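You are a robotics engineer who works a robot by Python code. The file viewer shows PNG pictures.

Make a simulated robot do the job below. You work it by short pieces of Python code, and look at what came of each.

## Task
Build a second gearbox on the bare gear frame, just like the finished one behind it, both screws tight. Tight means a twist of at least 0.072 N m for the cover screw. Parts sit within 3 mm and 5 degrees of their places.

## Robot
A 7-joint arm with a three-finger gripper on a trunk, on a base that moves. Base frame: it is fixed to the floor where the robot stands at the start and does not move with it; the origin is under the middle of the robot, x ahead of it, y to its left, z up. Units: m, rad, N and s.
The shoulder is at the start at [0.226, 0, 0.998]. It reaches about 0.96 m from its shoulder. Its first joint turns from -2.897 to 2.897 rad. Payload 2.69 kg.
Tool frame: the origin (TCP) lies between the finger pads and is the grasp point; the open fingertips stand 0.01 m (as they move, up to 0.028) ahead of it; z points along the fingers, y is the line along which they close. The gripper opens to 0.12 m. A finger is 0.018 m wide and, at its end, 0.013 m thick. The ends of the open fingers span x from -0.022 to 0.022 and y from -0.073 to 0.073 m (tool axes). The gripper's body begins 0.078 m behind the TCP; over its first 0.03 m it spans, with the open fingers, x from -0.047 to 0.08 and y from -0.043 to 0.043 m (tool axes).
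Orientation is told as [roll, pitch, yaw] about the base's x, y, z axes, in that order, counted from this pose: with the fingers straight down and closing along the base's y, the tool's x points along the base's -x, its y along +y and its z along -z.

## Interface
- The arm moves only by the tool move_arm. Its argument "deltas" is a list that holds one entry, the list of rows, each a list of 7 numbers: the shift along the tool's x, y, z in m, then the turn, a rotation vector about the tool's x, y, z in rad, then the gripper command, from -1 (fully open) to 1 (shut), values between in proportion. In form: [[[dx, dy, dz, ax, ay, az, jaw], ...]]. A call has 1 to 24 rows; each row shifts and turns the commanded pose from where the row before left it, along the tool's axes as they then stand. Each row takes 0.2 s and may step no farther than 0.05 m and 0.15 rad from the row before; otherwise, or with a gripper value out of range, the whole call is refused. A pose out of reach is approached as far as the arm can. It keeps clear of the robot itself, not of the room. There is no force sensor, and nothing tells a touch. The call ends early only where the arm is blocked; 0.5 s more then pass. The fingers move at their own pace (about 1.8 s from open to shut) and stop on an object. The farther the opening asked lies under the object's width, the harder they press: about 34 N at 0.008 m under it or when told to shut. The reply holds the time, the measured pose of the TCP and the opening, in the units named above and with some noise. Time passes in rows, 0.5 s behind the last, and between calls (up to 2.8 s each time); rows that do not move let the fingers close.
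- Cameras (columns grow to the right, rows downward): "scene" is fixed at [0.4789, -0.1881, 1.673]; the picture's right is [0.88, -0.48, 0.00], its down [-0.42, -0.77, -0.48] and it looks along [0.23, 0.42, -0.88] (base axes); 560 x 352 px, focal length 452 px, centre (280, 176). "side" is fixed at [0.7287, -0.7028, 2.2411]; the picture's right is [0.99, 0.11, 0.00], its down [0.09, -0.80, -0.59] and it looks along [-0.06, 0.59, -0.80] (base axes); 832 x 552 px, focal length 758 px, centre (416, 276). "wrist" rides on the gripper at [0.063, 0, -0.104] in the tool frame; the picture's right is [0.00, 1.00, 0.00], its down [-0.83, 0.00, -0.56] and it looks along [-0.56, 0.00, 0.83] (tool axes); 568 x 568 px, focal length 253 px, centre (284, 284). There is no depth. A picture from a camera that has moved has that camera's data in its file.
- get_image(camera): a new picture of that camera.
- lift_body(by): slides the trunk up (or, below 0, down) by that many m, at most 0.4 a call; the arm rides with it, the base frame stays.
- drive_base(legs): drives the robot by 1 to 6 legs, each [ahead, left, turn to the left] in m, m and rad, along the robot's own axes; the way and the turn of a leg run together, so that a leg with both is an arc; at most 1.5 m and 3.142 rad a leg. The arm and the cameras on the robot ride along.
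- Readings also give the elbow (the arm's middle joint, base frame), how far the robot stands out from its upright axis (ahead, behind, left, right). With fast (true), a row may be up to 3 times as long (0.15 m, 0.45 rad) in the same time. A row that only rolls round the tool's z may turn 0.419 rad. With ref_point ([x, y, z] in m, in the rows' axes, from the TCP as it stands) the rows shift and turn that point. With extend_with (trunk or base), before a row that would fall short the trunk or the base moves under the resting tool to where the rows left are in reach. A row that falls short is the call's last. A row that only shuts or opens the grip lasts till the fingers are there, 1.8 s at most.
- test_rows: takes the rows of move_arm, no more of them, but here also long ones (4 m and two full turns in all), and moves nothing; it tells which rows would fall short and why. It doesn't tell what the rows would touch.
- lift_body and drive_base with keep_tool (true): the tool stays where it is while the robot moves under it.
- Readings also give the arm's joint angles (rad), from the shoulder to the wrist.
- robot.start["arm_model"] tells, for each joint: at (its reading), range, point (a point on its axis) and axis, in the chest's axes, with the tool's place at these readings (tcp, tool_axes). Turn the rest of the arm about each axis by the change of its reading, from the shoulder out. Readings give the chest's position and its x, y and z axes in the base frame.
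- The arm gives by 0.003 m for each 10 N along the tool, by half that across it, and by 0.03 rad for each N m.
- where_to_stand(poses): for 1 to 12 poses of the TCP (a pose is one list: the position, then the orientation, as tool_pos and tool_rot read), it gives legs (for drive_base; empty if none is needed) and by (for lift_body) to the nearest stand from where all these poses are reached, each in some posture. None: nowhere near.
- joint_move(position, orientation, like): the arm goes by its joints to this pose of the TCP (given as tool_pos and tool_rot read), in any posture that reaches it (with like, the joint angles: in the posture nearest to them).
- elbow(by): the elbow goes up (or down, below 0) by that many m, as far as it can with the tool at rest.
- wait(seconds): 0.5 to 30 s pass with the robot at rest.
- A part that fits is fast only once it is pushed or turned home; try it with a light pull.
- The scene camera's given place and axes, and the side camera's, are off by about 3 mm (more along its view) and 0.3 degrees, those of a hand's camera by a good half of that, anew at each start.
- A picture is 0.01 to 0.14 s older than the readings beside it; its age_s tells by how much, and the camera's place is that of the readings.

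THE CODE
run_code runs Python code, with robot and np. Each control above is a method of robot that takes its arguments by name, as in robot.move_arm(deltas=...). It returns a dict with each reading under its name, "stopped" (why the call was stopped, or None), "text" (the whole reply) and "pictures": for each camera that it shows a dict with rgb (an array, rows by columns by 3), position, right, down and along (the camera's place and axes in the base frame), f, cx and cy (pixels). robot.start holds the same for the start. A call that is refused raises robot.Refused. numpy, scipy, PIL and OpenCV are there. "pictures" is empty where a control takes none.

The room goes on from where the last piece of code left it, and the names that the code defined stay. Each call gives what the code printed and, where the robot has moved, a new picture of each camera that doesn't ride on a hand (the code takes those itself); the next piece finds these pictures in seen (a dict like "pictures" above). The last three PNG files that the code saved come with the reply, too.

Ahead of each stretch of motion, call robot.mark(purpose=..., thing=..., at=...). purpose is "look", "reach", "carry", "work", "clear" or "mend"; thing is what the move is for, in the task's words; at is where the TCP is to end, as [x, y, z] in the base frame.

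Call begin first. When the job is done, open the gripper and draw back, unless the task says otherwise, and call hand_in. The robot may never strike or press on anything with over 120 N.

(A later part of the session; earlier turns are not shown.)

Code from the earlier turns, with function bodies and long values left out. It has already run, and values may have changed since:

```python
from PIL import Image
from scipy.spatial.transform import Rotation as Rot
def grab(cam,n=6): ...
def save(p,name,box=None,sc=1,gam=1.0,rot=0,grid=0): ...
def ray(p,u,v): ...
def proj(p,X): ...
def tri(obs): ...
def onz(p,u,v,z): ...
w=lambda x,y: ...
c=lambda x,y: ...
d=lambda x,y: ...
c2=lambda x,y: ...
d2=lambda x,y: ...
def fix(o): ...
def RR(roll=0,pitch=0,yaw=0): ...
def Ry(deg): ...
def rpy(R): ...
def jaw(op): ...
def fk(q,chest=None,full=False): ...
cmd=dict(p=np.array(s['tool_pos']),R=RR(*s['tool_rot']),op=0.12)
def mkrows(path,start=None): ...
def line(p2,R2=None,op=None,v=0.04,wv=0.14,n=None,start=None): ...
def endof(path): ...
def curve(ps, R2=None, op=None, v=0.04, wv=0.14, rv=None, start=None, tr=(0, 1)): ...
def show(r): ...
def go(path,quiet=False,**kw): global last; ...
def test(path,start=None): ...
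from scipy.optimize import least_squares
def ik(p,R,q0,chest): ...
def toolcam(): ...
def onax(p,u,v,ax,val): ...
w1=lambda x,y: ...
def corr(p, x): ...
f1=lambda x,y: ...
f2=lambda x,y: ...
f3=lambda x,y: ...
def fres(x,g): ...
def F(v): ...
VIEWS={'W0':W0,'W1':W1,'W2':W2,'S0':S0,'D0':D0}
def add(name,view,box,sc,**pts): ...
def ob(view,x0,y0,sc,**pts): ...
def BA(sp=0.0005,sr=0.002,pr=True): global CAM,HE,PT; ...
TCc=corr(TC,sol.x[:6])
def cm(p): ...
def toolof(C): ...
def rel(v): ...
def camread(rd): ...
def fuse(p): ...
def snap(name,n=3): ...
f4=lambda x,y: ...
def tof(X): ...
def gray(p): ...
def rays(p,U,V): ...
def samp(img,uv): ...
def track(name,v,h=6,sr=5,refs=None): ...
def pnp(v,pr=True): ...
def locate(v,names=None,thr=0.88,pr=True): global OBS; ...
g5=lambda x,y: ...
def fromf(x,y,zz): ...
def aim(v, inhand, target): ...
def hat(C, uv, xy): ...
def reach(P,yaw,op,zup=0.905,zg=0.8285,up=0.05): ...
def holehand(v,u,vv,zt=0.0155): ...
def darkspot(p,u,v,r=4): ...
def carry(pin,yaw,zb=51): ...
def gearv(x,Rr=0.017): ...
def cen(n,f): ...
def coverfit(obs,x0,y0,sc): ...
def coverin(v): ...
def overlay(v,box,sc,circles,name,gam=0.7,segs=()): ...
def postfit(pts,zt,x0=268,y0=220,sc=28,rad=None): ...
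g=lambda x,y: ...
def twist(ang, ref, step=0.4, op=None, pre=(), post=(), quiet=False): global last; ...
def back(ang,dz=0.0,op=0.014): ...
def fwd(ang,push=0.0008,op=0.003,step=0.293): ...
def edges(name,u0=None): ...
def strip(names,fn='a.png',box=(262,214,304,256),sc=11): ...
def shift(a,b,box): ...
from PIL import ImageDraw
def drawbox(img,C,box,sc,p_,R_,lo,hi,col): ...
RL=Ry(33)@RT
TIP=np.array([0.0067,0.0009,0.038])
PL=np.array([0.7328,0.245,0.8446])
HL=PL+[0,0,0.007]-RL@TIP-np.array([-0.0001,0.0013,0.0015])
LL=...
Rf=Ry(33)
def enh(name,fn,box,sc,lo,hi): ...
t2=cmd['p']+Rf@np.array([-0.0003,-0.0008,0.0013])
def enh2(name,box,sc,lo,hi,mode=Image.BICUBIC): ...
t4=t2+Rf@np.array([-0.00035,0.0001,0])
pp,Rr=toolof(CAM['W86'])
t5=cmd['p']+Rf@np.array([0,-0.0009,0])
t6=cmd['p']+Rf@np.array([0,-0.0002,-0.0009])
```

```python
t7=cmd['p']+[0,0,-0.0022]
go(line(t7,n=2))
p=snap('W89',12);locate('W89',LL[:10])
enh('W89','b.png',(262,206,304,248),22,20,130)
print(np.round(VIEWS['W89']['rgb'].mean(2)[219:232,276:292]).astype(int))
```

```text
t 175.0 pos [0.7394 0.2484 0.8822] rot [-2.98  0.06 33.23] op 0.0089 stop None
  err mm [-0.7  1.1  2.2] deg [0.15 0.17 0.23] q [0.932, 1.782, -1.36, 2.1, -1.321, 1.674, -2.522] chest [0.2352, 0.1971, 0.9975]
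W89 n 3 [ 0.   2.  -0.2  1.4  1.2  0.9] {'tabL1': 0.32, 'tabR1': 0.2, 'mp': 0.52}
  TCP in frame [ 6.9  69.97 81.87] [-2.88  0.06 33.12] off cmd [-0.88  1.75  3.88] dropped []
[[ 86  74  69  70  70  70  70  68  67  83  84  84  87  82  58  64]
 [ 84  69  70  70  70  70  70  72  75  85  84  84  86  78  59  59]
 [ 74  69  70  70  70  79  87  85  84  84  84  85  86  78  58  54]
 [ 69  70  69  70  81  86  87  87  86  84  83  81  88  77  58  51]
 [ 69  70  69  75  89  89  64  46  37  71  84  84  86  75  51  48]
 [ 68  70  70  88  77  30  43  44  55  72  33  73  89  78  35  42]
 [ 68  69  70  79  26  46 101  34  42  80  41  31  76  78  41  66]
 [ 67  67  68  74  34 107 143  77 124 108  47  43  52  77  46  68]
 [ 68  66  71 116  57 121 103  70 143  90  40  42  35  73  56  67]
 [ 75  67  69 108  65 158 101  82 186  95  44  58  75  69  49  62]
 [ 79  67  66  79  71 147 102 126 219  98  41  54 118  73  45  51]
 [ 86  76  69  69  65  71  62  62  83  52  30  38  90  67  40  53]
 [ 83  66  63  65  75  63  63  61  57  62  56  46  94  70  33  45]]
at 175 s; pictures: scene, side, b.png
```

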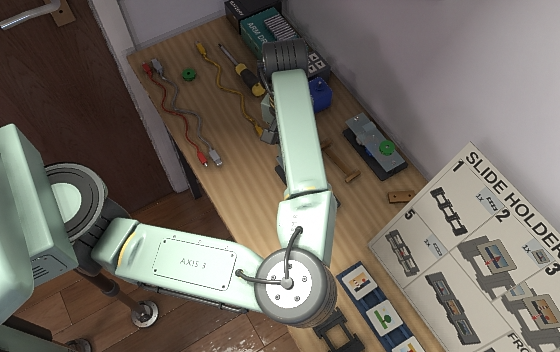

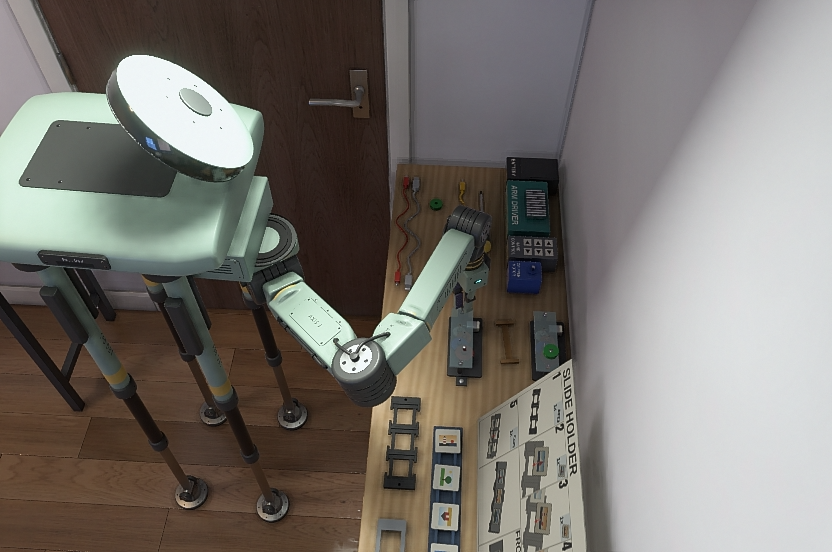

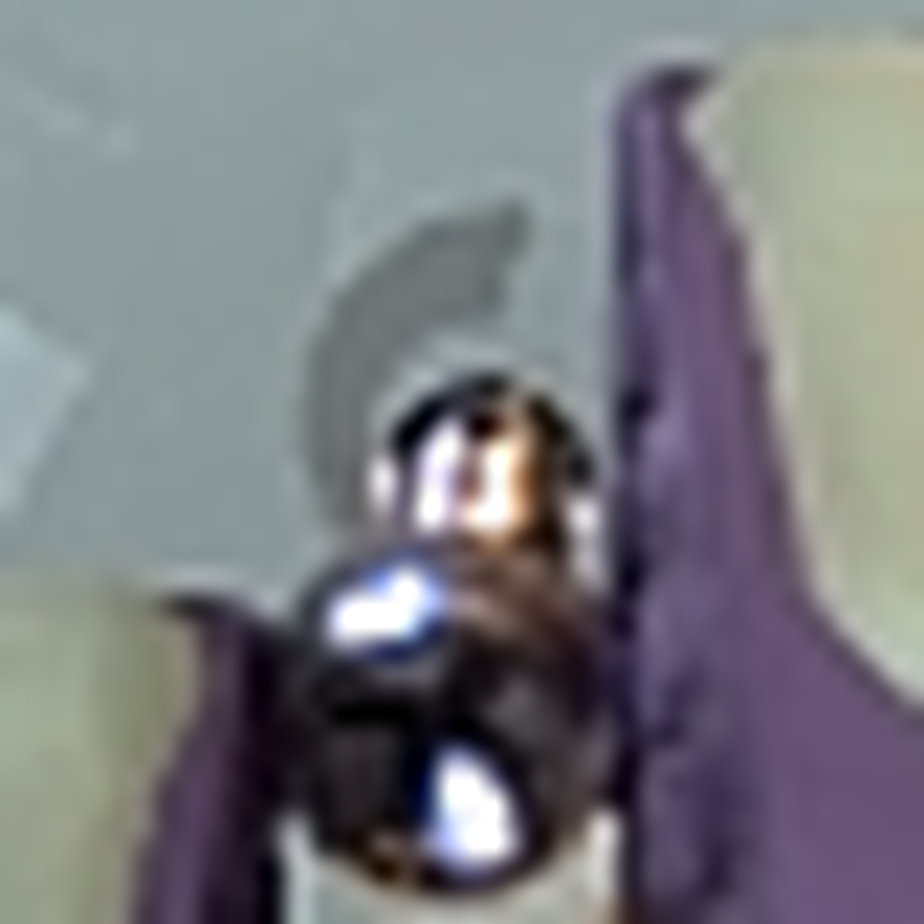

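```python
t8=cmd['p']+Rf@np.array([-0.0005,0,-0.0018]);t9=t8+Rf@np.array([-0.0005,-0.0001,0])
go([(t8,RL,0.003),(t9,RL,0.003)])
p=snap('W90',12);locate('W90',LL[:10])
enh('W90','b.png',(262,206,304,248),22,20,130)
print(np.round(VIEWS['W90']['rgb'].mean(2)[219:232,276:292]).astype(int))
```

```text
t 175.6 pos [0.7397 0.2485 0.8823] rot [-3.09  0.23 33.17] op 0.0089 stop None
  err mm [-1.3  0.7  0.5] deg [-0.04  0.25  0.17] q [0.93, 1.784, -1.36, 2.098, -1.321, 1.676, -2.522] chest [0.2355, 0.1971, 0.9973]
W90 n 3 [ 0.1  1.8 -0.1  1.3  1.5  0.7] {'tabL1': 0.34, 'tabR1': 0.21, 'mp': 0.5}
  TCP in frame [ 7.18 70.11 81.85] [-2.98  0.18 33.11] off cmd [-1.5   1.44  2.06] dropped []
[[ 84  73  68  69  68  77  83  84  83  82  82  82  83  80  58  68]
 [ 78  67  67  68  77  83  84  82  84  84  84  82  83  79  57  63]
 [ 67  66  68  78  83  85  82  81  81  80  81  82  84  80  56  58]
 [ 66  67  77  84  84  85  86  84  82  81  81  81  83  80  55  52]
 [ 65  77  84  85  84  62  38  32  37  62  51  81  84  77  54  50]
 [ 76  83  84  85  48  45 101  78 113 191  69  34  87  76  44  44]
 [ 82  82  82  80  29  42  53  52  70  67  40  23  51  73  37  57]
 [ 82  81  83 105  57  92 119  57  90 104  56  44  29  72  38  60]
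 [ 82  81  83 117  59  89  89  71 155  98  49  49  63  71  48  57]
 [ 82  81  82  99  58 109  88  94 187  86  45  54  90  72  51  53]
 [ 82  83  83  83  59  97  76 100 155  70  23  38 113  68  50  51]
 [ 84  83  74  65  63  63  59  59  66  56  38  26  84  63  51  49]
 [ 80  63  60  60  79  60  61  55  54  59  53  51  93  67  37  40]]
at 176 s; pictures: scene, side, b.png
```

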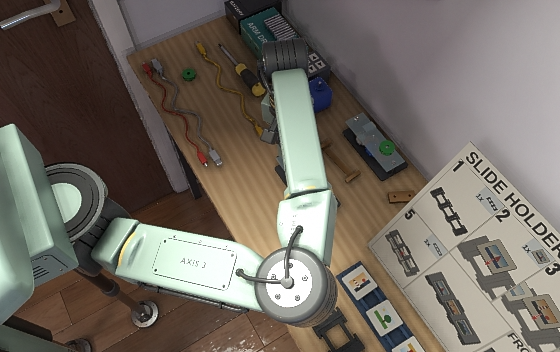

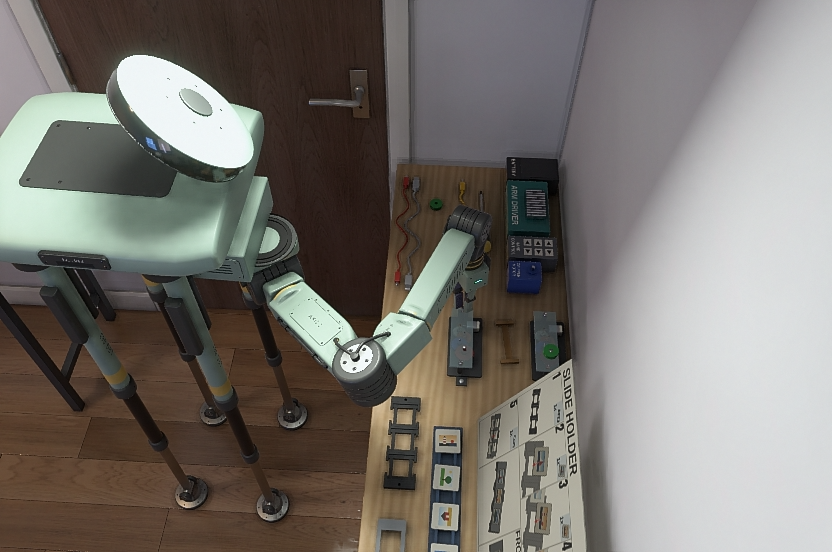

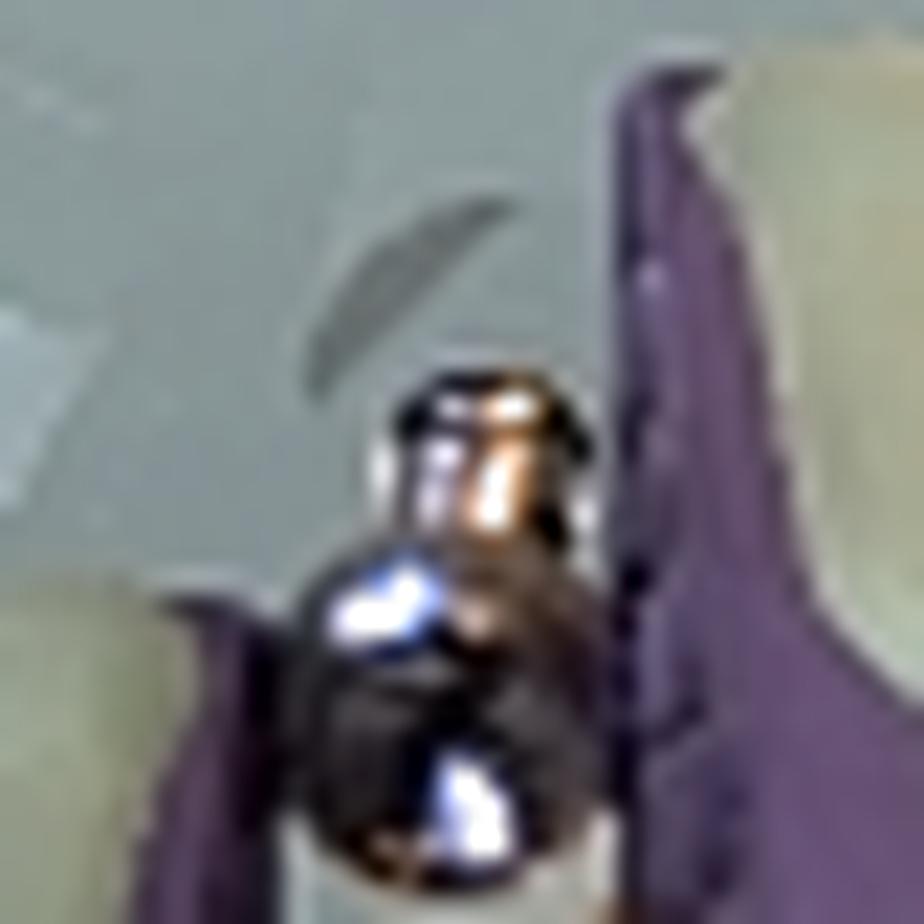

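```python
t10=cmd['p']+Rf@np.array([0.0002,0,-0.0012])
go([(t10,RL,0.003)])
p=snap('W91',12);locate('W91',LL[:10])
enh('W91','b.png',(262,206,304,248),22,20,130)
print(np.round(VIEWS['W91']['rgb'].mean(2)[219:232,276:292]).astype(int))
```

```text
t 176.1 pos [0.739  0.2487 0.8828] rot [-2.98  0.23 33.17] op 0.0089 stop None
  err mm [-1.9  1.  -0.2] deg [0.06 0.31 0.17] q [0.932, 1.784, -1.358, 2.098, -1.319, 1.677, -2.524] chest [0.2356, 0.1971, 0.9973]
W91 n 3 [-0.4  1.8 -0.2  0.9  0.7  0.5] {'tabL1': 0.3, 'tabR1': 0.2, 'mp': 0.71}
  TCP in frame [ 7.15 69.63 82.77] [-2.97  0.15 33.1 ] off cmd [-1.34  1.07  1.78] dropped []
[[ 83  85  85  83  83  82  83  82  84  83  83  83  84  79  56  65]
 [ 84  89  84  83  83  82  82  83  84  83  83  83  84  80  56  60]
 [ 83  84  83  82  82  82  81  81  81  81  81  82  84  81  54  56]
 [ 83  83  83  83  83  83  80  82  84  86  86  84  84  79  51  51]
 [ 84  83  83  82  83  80  70  62  40  46  33  73  88  76  46  48]
 [ 83  83  83  82  82  82 116  92 111 151  66  21  39  75  45  43]
 [ 83  83  82  83  79  52  72  59  91 132  59  37  10  32  42  59]
 [ 83  83  82  83  81  90 115  63 111 107  52  51  26  27  47  62]
 [ 82  82  83  84  67  88  89  71 154  98  50  53  33  33  56  58]
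 [ 83  83  84  80  58 110  90  93 171  83  48  55  45  83  58  54]
 [ 83  84  84  78  58  89  71  86 142  61  22  34  87  84  55  52]
 [ 84  85  77  67  65  63  61  59  65  55  38  31  98  75  53  52]
 [ 81  66  63  62  78  62  60  56  55  60  54  51  93  68  36  42]]
at 176 s; pictures: scene, side, b.png
```

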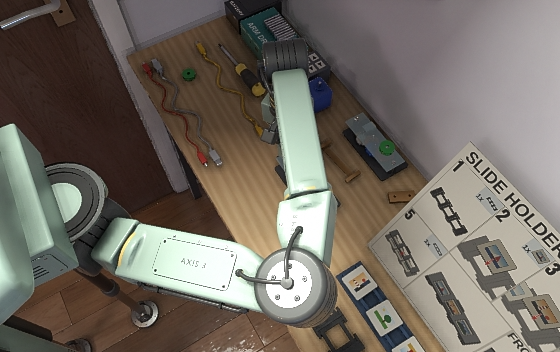

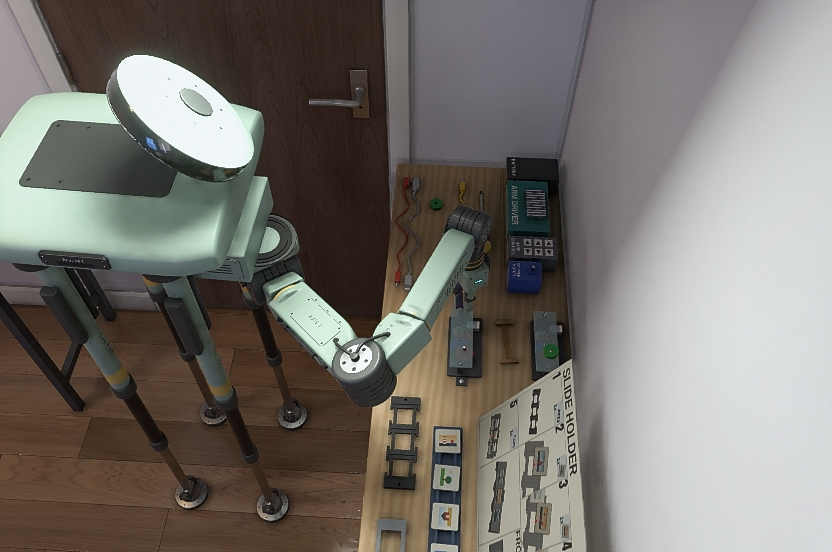

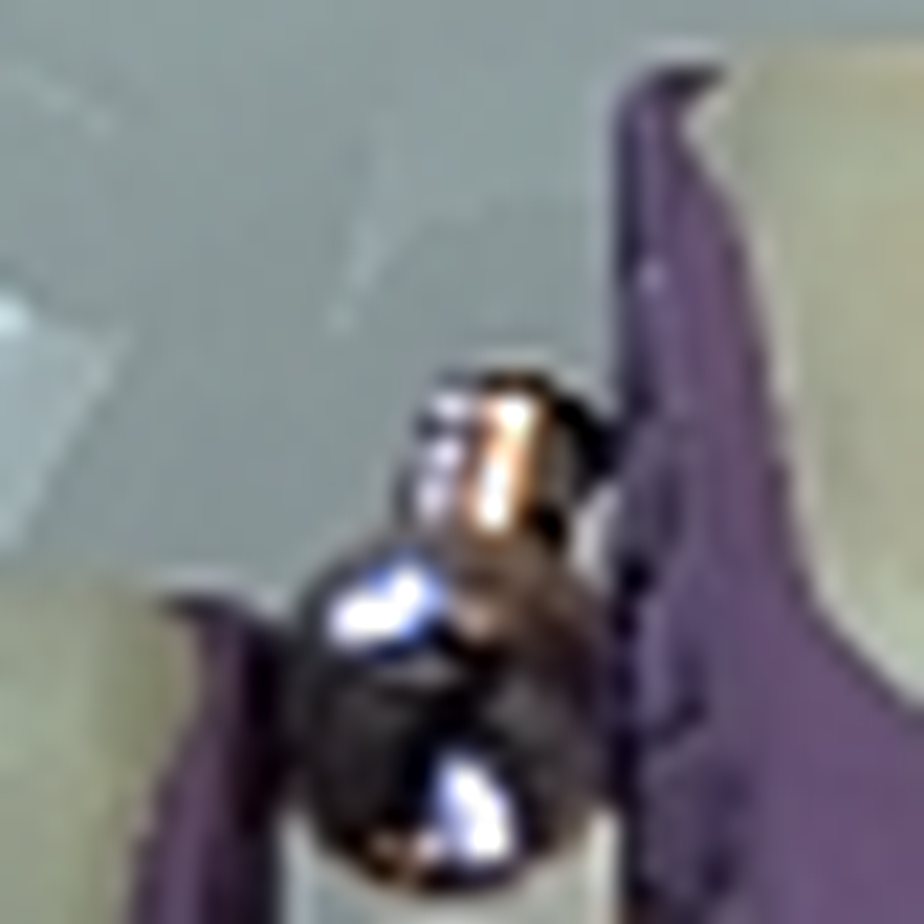

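```python
t11=cmd['p']+Rf@np.array([-0.0008,0,0])
go([(t11,RL,0.003),(t11+[0,0,-0.001],RL,0.003),(t11+[0,0,-0.0021],RL,0.003)])
p=snap('W92',12);locate('W92',LL[:10])
enh('W92','b.png',(262,206,304,248),22,20,130)
print(np.round(VIEWS['W92']['rgb'].mean(2)[219:232,276:292]).astype(int))
```

```text
t 176.9 pos [0.7404 0.2481 0.883 ] rot [-3.09  0.23 33.12] op 0.0089 stop None
  err mm [-1.1 -0.   2.1] deg [-0.04  0.25  0.12] q [0.929, 1.784, -1.361, 2.094, -1.323, 1.676, -2.524] chest [0.2354, 0.197, 0.9975]
W92 n 3 [0.2 0.7 0.4 1.  1.8 0.2] {'tabL1': 0.23, 'tabR1': 0.18, 'mp': 0.27}
  TCP in frame [ 7.93 69.76 81.63] [-3.    0.18 33.06] off cmd [-1.23  0.8   2.74] dropped []
[[ 84  81  68  68  68  68  68  67  71  70  71  66  67  64  53  68]
 [ 84  71  67  68  68  68  77  86  81  80  82  83  80  77  57  63]
 [ 85  71  68  68  68  76  84  83  79  85  80  83  84  81  56  58]
 [ 81  68  68  68  68  85  87  62  70 126  51  73  87  81  52  53]
 [ 82  67  68  68  70  78  68  45  64 114  45  27  41  83  51  51]
 [ 81  67  68  68  77  74  88  46  77 137  54  35  26  32  44  45]
 [ 85  67  67  69  77  66  77  59 124 106  46  38  39  23  38  62]
 [ 84  70  67  68  58  62  72  65 156  86  40  38  46  25  41  63]
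 [ 83  78  68  68  48  63  60  84 202  82  36  40  47  54  50  57]
 [ 83  84  67  63  57  88  67  97 182  71  27  38  58  96  55  52]
 [ 83  84  78  62  59  68  62  75 149  66  32  41  98  97  54  52]
 [ 83  80  77  69  68  64  62  58  65  55  48  39  90  66  49  51]
 [ 79  70  65  65  80  62  59  61  55  56  57  52  86  67  36  41]]
at 177 s; pictures: scene, side, b.png
```

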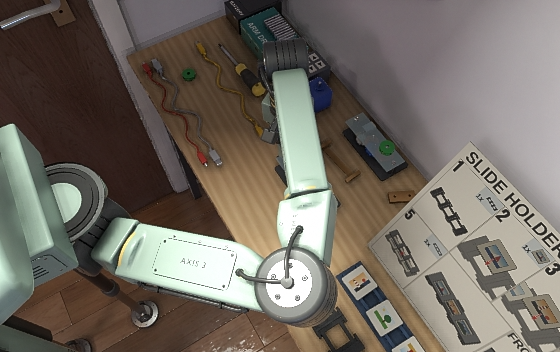

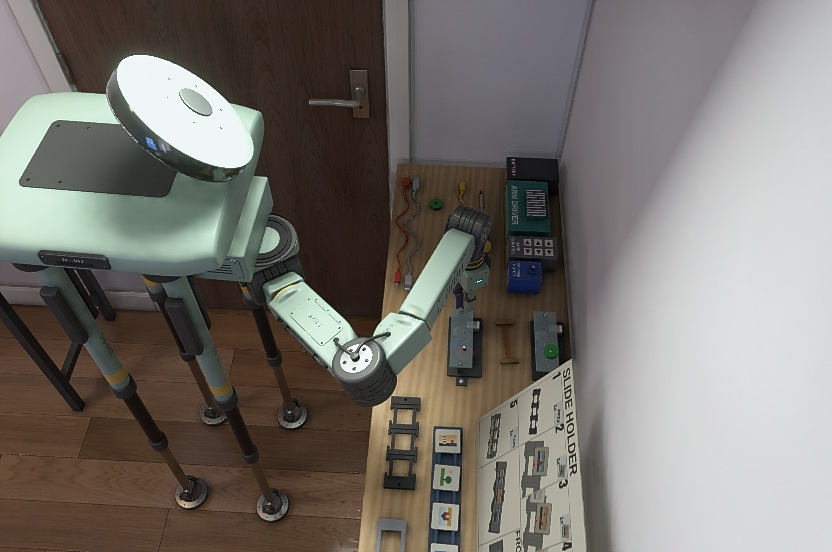

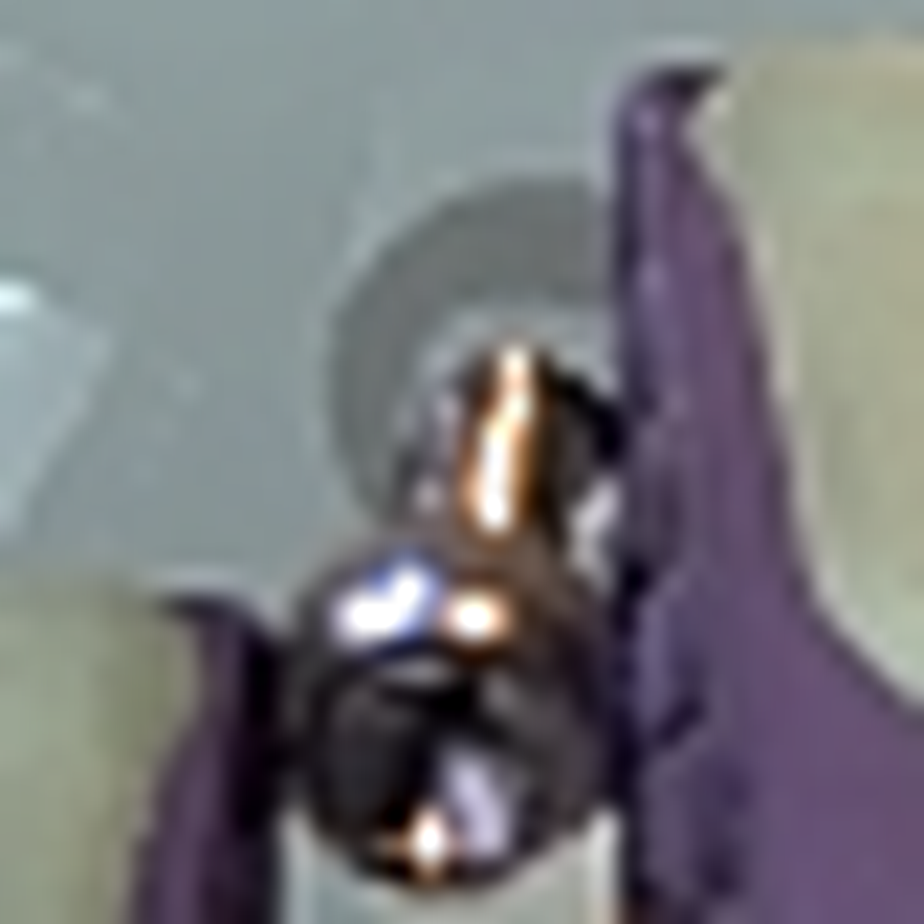

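```python
t12=cmd['p']+Rf@np.array([0.0006,0.0004,-0.0019]);t13=t12+Rf@np.array([0.0024,0.0014,0])
go([(t12,RL,0.003),((t12+t13)/2,RL,0.003),(t13,RL,0.003)])
p=snap('W93',12);locate('W93',LL[:10])
enh('W93','b.png',(262,206,304,248),22,20,130)
print(np.round(VIEWS['W93']['rgb'].mean(2)[213:232,272:292]).astype(int))
```

```text
t 177.7 pos [0.7384 0.2487 0.8819] rot [-3.21  0.   33.12] op 0.0089 stop None
  err mm [ 0.4  0.7 -0.9] deg [-0.01 -0.    0.12] q [0.935, 1.784, -1.356, 2.105, -1.323, 1.674, -2.519] chest [0.2357, 0.1971, 0.9973]
W93 n 3 [-0.2  1.2  0.2  1.2  1.1  0.7] {'tabL1': 0.27, 'tabR1': 0.2, 'mp': 0.6}
  TCP in frame [ 6.18 69.41 81.91] [-3.12 -0.06 33.06] off cmd [0.53 0.49 1.12] dropped []
[[ 83  83  83  83  83  83  82  85  85  85  85  85  85  85  85  85  86  84  50  63]
 [ 83  83  83  83  83  82  82  87  86  86  85  85  85  84  85  85  87  83  49  64]
 [ 83  83  83  82  82  82  85  86  86  85  85  85  85  84  85  85  87  84  48  64]
 [ 83  83  82  82  82  82  86  85  86  86  84  85  84  84  84  84  87  84  45  61]
 [ 83  82  82  82  82  81  87  86  85  86  82  82  83  82  82  82  84  81  42  57]
 [ 82  82  82  82  83  83  88  86  73  78  82  82  82  82  82  82  84  79  49  75]
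 [ 82  82  82  82  82  87  87  70  75  82  82  82  82  82  82  82  83  79  57  65]
 [ 82  82  82  82  83  88  71  70  82  82  81  82  82  81  81  82  83  79  56  60]
 [ 82  82  82  82  83  75  69  82  82  81  82  81  80  86  79  81  83  80  55  55]
 [ 82  82  82  82  83  67  78  82  81  82  87  76  87 144  85  81  84  80  54  50]
 [ 82  82  82  83  79  76  83  81  82  86  92  66  68 109  75  73  84  75  53  47]
 [ 82  82  82  82  73  82  82  82  83  76  64  57 108  96  62  73  84  72  43  42]
 [ 82  81  82  82  82  83  82  84  78  56  51  57 148  93  37  55  93  72  36  58]
 [ 81  82  82  82  82  81  82  84  56  61  49  64 163  78  31  32  69  72  39  58]
 [ 81  82  81  82  82  82  82  78  41  69  49  76 184  74  27  28  48  50  49  57]
 [ 81  82  82  81  81  81  83  78  49  73  54  94 178  65  22  27  16  43  54  53]
 [ 82  81  82  81  81  81  82  61  61  80  69  68  67  38  28  24  28  70  53  51]
 [ 81  81  81  81  81  82  86  79  79  74  73  71  65  69  62  36  89  89  53  50]
 [ 82  81  82  82  85  80  77  75  85  71  71  70  64  67  65  60 107  80  36  40]]
at 178 s; pictures: scene, side, b.png
```

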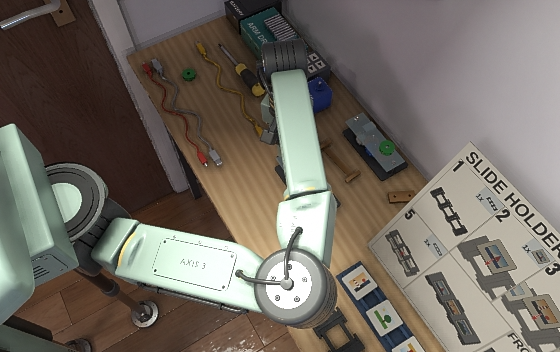

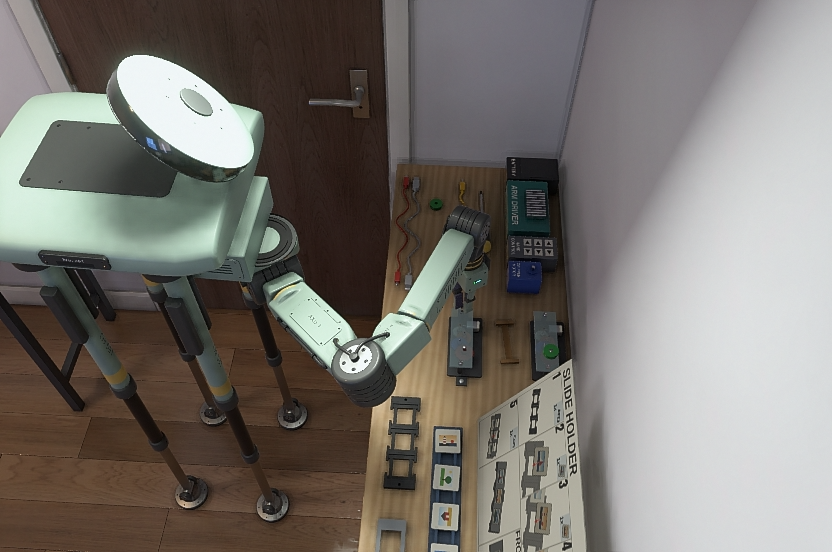

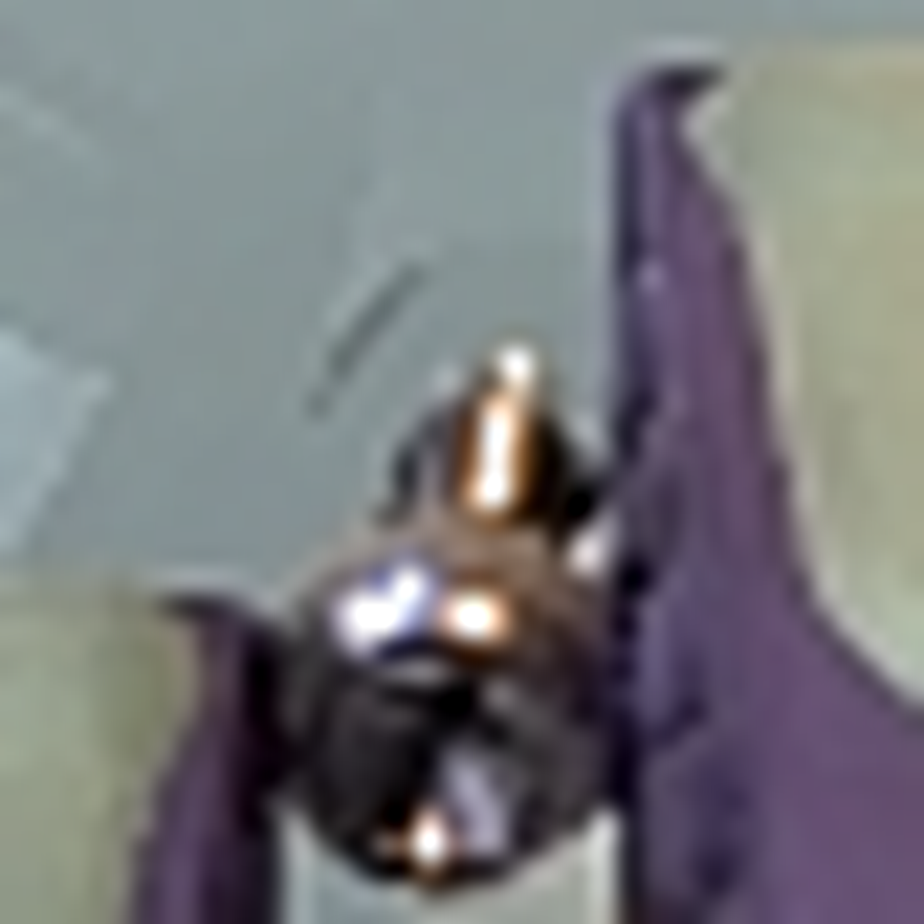

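```python
import cv2
def g8(v): return np.clip(VIEWS[v]['rgb'].mean(2)*1.6,0,255).astype(np.uint8)
def relsetup(ref,polys):
    G=g8(ref);P3=[];P2=[]
    for poly,zz in polys:
        m=np.zeros(G.shape,np.uint8);cv2.fillPoly(m,[np.int32(np.array(poly)/1.6)],255)
        f_=cv2.goodFeaturesToTrack(G,25,0.05,5,mask=m,blockSize=5)
        if f_ is None: continue
        for q in f_[:,0]:
            P2.append(q);P3.append(onz(CAM[ref],q[0]+.5,q[1]+.5,zz))
    return ref,np.float32(P2),np.array(P3)
def relpose(S,v,pr=False):
    ref,P2,P3=S
    guess=np.float32(proj(CAM[v],P3)-.5)
    q,st,er=cv2.calcOpticalFlowPyrLK(g8(ref),g8(v),P2[:,None],guess[:,None].copy(),winSize=(13,13),maxLevel=1,criteria=(3,50,0.001),flags=cv2.OPTFLOW_USE_INITIAL_FLOW)
    ok=st[:,0]>0;uv=q[ok,0]+.5;X=P3[ok]
    p0_,R0_=toolof(CAM[ref])
    def cam(x):
        R_=Rot.from_rotvec(x[3:]).as_matrix()@R0_;p_=p0_+x[:3];C=dict(CAM[ref]);C['position']=p_+R_@TCc['position']
        for k in('right','down','along'): C[k]=R_@TCc[k]
        return C
    x0=np.r_[toolof(CAM[v])[0]-p0_,0,0,0]
    so=least_squares(lambda x:(proj(cam(x),X)-uv).ravel()/0.1,x0,x_scale=1e-3,loss='cauchy')
    e=np.linalg.norm(proj(cam(so.x),X)-uv,axis=1)
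    if pr: print(v,len(X),'median res',np.median(e).round(3))
    return cam(so.x)
polys=[([(130,35),(170,35),(170,70),(130,70)],0.8045),([(490,270),(520,270),(520,310),(490,310)],0.8045),([(250,225),(272,225),(272,247),(250,247)],0.847),([(300,285),(322,285),(322,307),(300,307)],0.847),([(360,285),(382,285),(382,307),(360,307)],0.847),
([(150,210),(195,210),(195,245),(150,245)],0.853),([(40,110),(90,110),(90,155),(40,155)],0.847),([(175,365),(215,365),(215,440),(175,440)],0.809),([(0,355),(55,355),(55,440),(0,440)],0.810),([(595,390),(900,500),(900,620),(740,550),(620,460)],0.808),([(815,110),(900,110),(900,230),(815,230)],0.811),([(70,525),(160,525),(160,595),(70,595)],0.855),([(90,425),(130,425),(130,460),(90,460)],0.805),([(690,555),(890,610),(890,665),(800,645)],0.82),([(358,330),(420,330),(400,375),(358,385)],0.828)]
S_=relsetup('W84',polys)
HC=None
for v in ['W%d'%i for i in range(82,94)]:
    C=relpose(S_,v,False);pp,Rr=toolof(C)
    if HC is None:
        HC=onz(C,283.75,221.27,0.8446)-Rf[:,0]*0.00287;print('hole',HC)
    h=Rr.T@(HC-pp)*1e3
    print(v,'TCP',tof(pp),np.round(np.degrees(rpy(Rr)),2),'hole in tool',np.round(h,2),'near rim px',np.round(proj(C,HC+Rf[:,0]*0.00287),2),'cmd',np.round(Rf.T@(VIEWS[v]['cmd']['p']-HL)*1e3,2),'act',np.round(Rf.T@(pp+Rr@TIP-HL-RL@TIP)*1e3,2))
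```

```text
hole [0.7337 0.2448 0.8446]
W82 TCP [ 5.41 70.3  87.53] [-3.12 -0.01 33.13] hole in tool [ 5.9   0.83 44.95] near rim px [283.75 221.27] cmd [0. 0. 0.] act [-0.46  0.92 -1.43]
W83 TCP [ 5.56 70.26 82.84] [-3.07 -0.03 33.1 ] hole in tool [ 6.03  0.65 40.26] near rim px [283.43 223.85] cmd [-0.7 -0.3  5. ] act [-0.58  0.84  3.26]
W84 TCP [ 6.01 69.85 81.92] [-3.04 -0.   33.13] hole in tool [ 6.18  1.15 39.32] near rim px [284.3  224.17] cmd [-1.  -1.1  6.3] act [-0.74  0.29  4.17]
W85 TCP [ 6.07 69.81 81.84] [-3.12 -0.12 33.08] hole in tool [ 6.29  1.26 39.21] near rim px [284.49 224.07] cmd [-1.  -1.1 10.1] act [-0.84  0.17  4.27]
W86 TCP [ 6.32 70.3  81.84] [-3.11 -0.05 33.1 ] hole in tool [ 6.72  0.96 39.24] near rim px [283.98 223.33] cmd [-1.35 -1.    6.8 ] act [-1.27  0.47  4.26]
W87 TCP [ 6.33 70.27 81.81] [-3.11 -0.08 33.11] hole in tool [ 6.72  0.99 39.2 ] near rim px [284.02 223.34] cmd [-1.35 -1.9   6.8 ] act [-1.28  0.44  4.3 ]
W88 TCP [ 6.88 70.   81.89] [-2.92  0.1  33.18] hole in tool [ 6.94  1.39 39.29] near rim px [284.73 222.93] cmd [-1.35 -2.1   5.9 ] act [-1.5   0.04  4.19]
W89 TCP [ 6.86 69.89 81.83] [-2.9   0.05 33.14] hole in tool [ 6.9   1.46 39.21] near rim px [284.84 223.04] cmd [-1.35 -2.1   8.1 ] act [-1.46 -0.03  4.26]
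W90 TCP [ 7.15 70.06 81.88] [-2.96  0.16 33.14] hole in tool [ 7.16  1.5  39.27] near rim px [284.92 222.56] cmd [-2.35 -2.2   6.3 ] act [-1.73 -0.07  4.2 ]
W91 TCP [ 7.16 69.33 82.63] [-2.94  0.11 33.13] hole in tool [ 6.83  2.16 39.99] near rim px [286.04 222.7 ] cmd [-2.15 -2.2   5.1 ] act [-1.39 -0.69  3.45]
W92 TCP [ 7.95 69.72 81.8 ] [-2.98  0.17 33.12] hole in tool [ 7.66  2.2  39.16] near rim px [286.15 221.8 ] cmd [-2.95 -2.2   7.2 ] act [-2.23 -0.77  4.28]
W93 TCP [ 6.17 69.25 81.95] [-3.07 -0.08 33.09] hole in tool [ 6.07  1.77 39.31] near rim px [285.36 224.38] cmd [ 0.05 -0.4   5.3 ] act [-0.63 -0.33  4.15]
at 178 s; pictures: none, as the robot has not moved
```

```python
print([(k,v['read']['t'],np.round(v['cmd']['p'],4).tolist(),round(float(np.degrees(rpy(v['cmd']['R'])[2]))),v['read']['tool_pos'][2]) for k,v in VIEWS.items() if k.startswith('W') and k[1:].isdigit() and 42<=int(k[1:])<=63 and 'read' in v])
bx=(262,218,304,260)
W=Image.new('RGB',(336*4,336*3))
for i,n_ in enumerate(['W%d'%j for j in range(52,64)]):
    if n_ in VIEWS:
        im=enh2(n_,bx,8,0,150);ImageDraw.Draw(im).text((5,5),n_,fill=(255,255,0));W.paste(im,((i%4)*336,(i//4)*336))
W.save('a.png')
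# the left post's hole in other views
c_=[]
for k in VIEWS:
    if not k.startswith('W') or k not in CAM: continue
    uv=proj(CAM[k],PT['postL']);d_=np.linalg.norm(CAM[k]['position']-PT['postL'])
    if (PT['postL']-CAM[k]['position'])@CAM[k]['along']>0 and 15<uv[0]<553 and 15<uv[1]<400: c_.append((round(d_,3),k,np.round(uv).tolist()))
print(sorted(c_)[:40])
```

```text
[('W42', 65.2, [0.7356, 0.1799, 0.8825], -88, 0.8822), ('W43', 66.3, [0.7353, 0.1798, 0.8716], -88, 0.8725), ('W44', 66.8, [0.7357, 0.1798, 0.8706], -88, 0.8692), ('W45', 67.8, [0.7362, 0.1799, 0.8646], -88, 0.8651), ('W46', 68.1, [0.7359, 0.1799, 0.8649], -88, 0.8651), ('W47', 69.4, [0.7359, 0.1799, 0.8929], -88, 0.893), ('W48', 72.8, [0.8935, 0.069, 0.872], 0, 0.871), ('W49', 73.9, [0.8943, 0.0629, 0.8448], 0, 0.842), ('W50', 74.6, [0.8943, 0.0629, 0.8448], 0, 0.8422), ('W51', 76.0, [0.8903, 0.0679, 0.8748], 0, 0.8732), ('W52', 78.1, [0.74, 0.1107, 0.8945], 25, 0.8941), ('W53', 79.1, [0.7405, 0.1112, 0.8845], 25, 0.8841), ('W54', 79.9, [0.7406, 0.1119, 0.881], 25, 0.8819), ('W55', 80.7, [0.7406, 0.1116, 0.878], 25, 0.8816), ('W56', 81.4, [0.7409, 0.11, 0.8796], 25, 0.8814), ('W57', 83.8, [0.7382, 0.1124, 0.8796], -135, 0.8818), ('W58', 85.8, [0.7406, 0.1114, 0.8796], 64, 0.8806), ('W59', 86.4, [0.7406, 0.1114, 0.8776], 64, 0.8773), ('W60', 87.2, [0.7406, 0.1114, 0.8746], 64, 0.8754), ('W61', 90.4, [0.7399, 0.1104, 0.8746], 25, 0.8762), ('W62', 93.7, [0.7406, 0.1114, 0.8738], 64, 0.8735), ('W63', 94.4, [0.7406, 0.1114, 0.8744], 64, 0.8747)]
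[(np.float64(0.115), 'W17', [309.0, 195.0]), (np.float64(0.119), 'W31', [284.0, 71.0]), (np.float64(0.12), 'W24', [265.0, 133.0]), (np.float64(0.121), 'W23', [264.0, 132.0]), (np.float64(0.127), 'W45', [280.0, 108.0]), (np.float64(0.127), 'W46', [280.0, 108.0]), (np.float64(0.132), 'W44', [283.0, 108.0]), (np.float64(0.133), 'W30', [284.0, 76.0]), (np.float64(0.133), 'W43', [284.0, 108.0]), (np.float64(0.134), 'W16', [307.0, 182.0]), (np.float64(0.135), 'W20', [265.0, 138.0]), (np.float64(0.135), 'W29', [284.0, 77.0]), (np.float64(0.136), 'W28', [286.0, 81.0]), (np.float64(0.139), 'W10', [248.0, 320.0]), (np.float64(0.139), 'W8', [246.0, 318.0]), (np.float64(0.139), 'W9', [246.0, 318.0]), (np.float64(0.14), 'W19', [265.0, 133.0]), (np.float64(0.14), 'W27', [284.0, 80.0]), (np.float64(0.141), 'W22', [266.0, 138.0]), (np.float64(0.142), 'W15', [305.0, 178.0]), (np.float64(0.144), 'W42', [282.0, 109.0]), (np.float64(0.146), 'W21', [267.0, 139.0]), (np.float64(0.147), 'W7', [246.0, 306.0]), (np.float64(0.153), 'W92', [288.0, 224.0]), (np.float64(0.154), 'W84', [286.0, 226.0]), (np.float64(0.154), 'W85', [286.0, 226.0]), (np.float64(0.154), 'W86', [286.0, 225.0]), (np.float64(0.154), 'W87', [286.0, 225.0]), (np.float64(0.154), 'W88', [286.0, 225.0]), (np.float64(0.154), 'W89', [286.0, 225.0]), (np.float64(0.154), 'W90', [286.0, 224.0]), (np.float64(0.154), 'W93', [287.0, 226.0]), (np.float64(0.155), 'W47', [283.0, 110.0]), (np.float64(0.155), 'W83', [285.0, 226.0]), (np.float64(0.155), 'W91', [287.0, 224.0]), (np.float64(0.159), 'W82', [285.0, 223.0]), (np.float64(0.168), 'W12', [422.0, 373.0]), (np.float64(0.168), 'W14', [300.0, 168.0]), (np.float64(0.176), 'W57', [45.0, 34.0]), (np.float64(0.18), 'W6', [253.0, 268.0])]
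at 178 s; pictures: a.png
```

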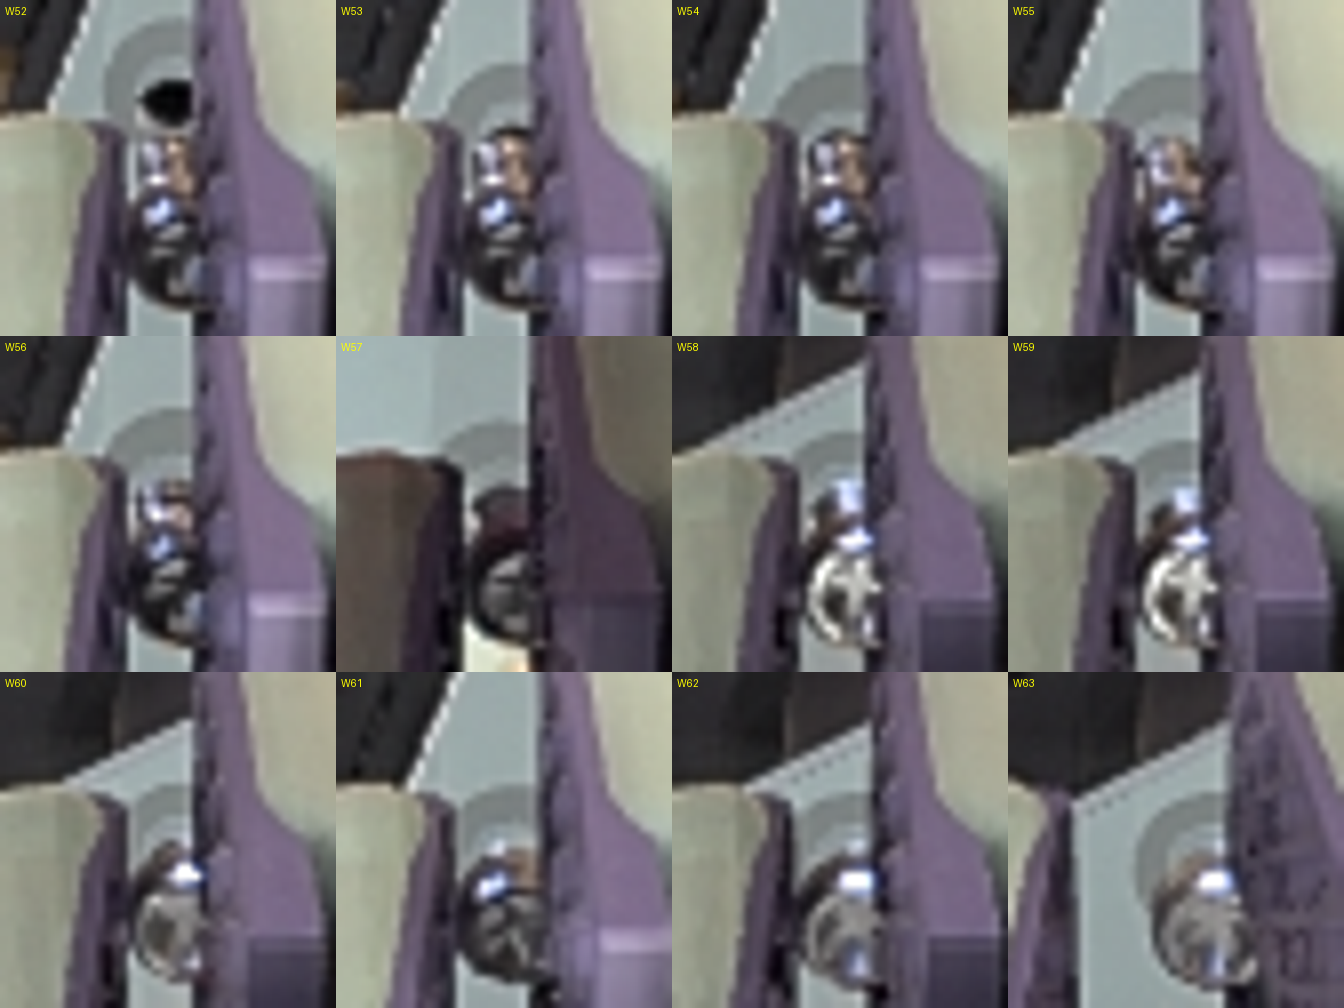

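```python
W=Image.new('RGB',(480*3,480*2))
for i,n_ in enumerate(['W17','W24','W31','W45','W46','W47']):
    uv=proj(CAM[n_],PT['postL']);bx=(int(uv[0])-20,int(uv[1])-20,int(uv[0])+20,int(uv[1])+20);print(n_,bx,uv)
    im=enh2(n_,bx,12,0,90 if i<3 else 160);ImageDraw.Draw(im).text((5,5),n_,fill=(255,255,0));W.paste(im,((i%3)*480,(i//3)*480))
W.save('a.png')
W=Image.new('RGB',(480*3,480*2))
for i,n_ in enumerate(['W76','W77','W73','W65','W68','W52']):
    uv=proj(CAM[n_],PT['postL' if n_!='W52' else 'postR']);bx=(int(uv[0])-20,int(uv[1])-20,int(uv[0])+20,int(uv[1])+20);print(n_,bx,uv)
    im=enh2(n_,bx,12,0,140);ImageDraw.Draw(im).text((5,5),n_,fill=(255,255,0));W.paste(im,((i%3)*480,(i//3)*480))
W.save('b.png')
save(VIEWS['W84'],'c.png',box=(15,55,135,165),sc=8,gam=0.8)
```

```text
W17 (288, 175, 328, 215) [308.6626 195.0324]
W24 (245, 112, 285, 152) [265.0961 132.9842]
W31 (264, 50, 304, 90) [284.2648  70.6691]
W45 (260, 87, 300, 127) [280.3169 107.9244]
W46 (260, 87, 300, 127) [280.3259 107.6523]
W47 (262, 89, 302, 129) [282.9199 109.8554]
W76 (528, 116, 568, 156) [548.1644 136.2731]
W77 (503, 107, 543, 147) [523.5819 127.3546]
W73 (441, 285, 481, 325) [461.2802 305.7874]
W65 (435, 275, 475, 315) [455.3967 295.3441]
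W68 (441, 283, 481, 323) [461.3369 303.7385]
W52 (263, 208, 303, 248) [283.381  228.0978]
at 178 s; pictures: a.png, b.png, c.png
```

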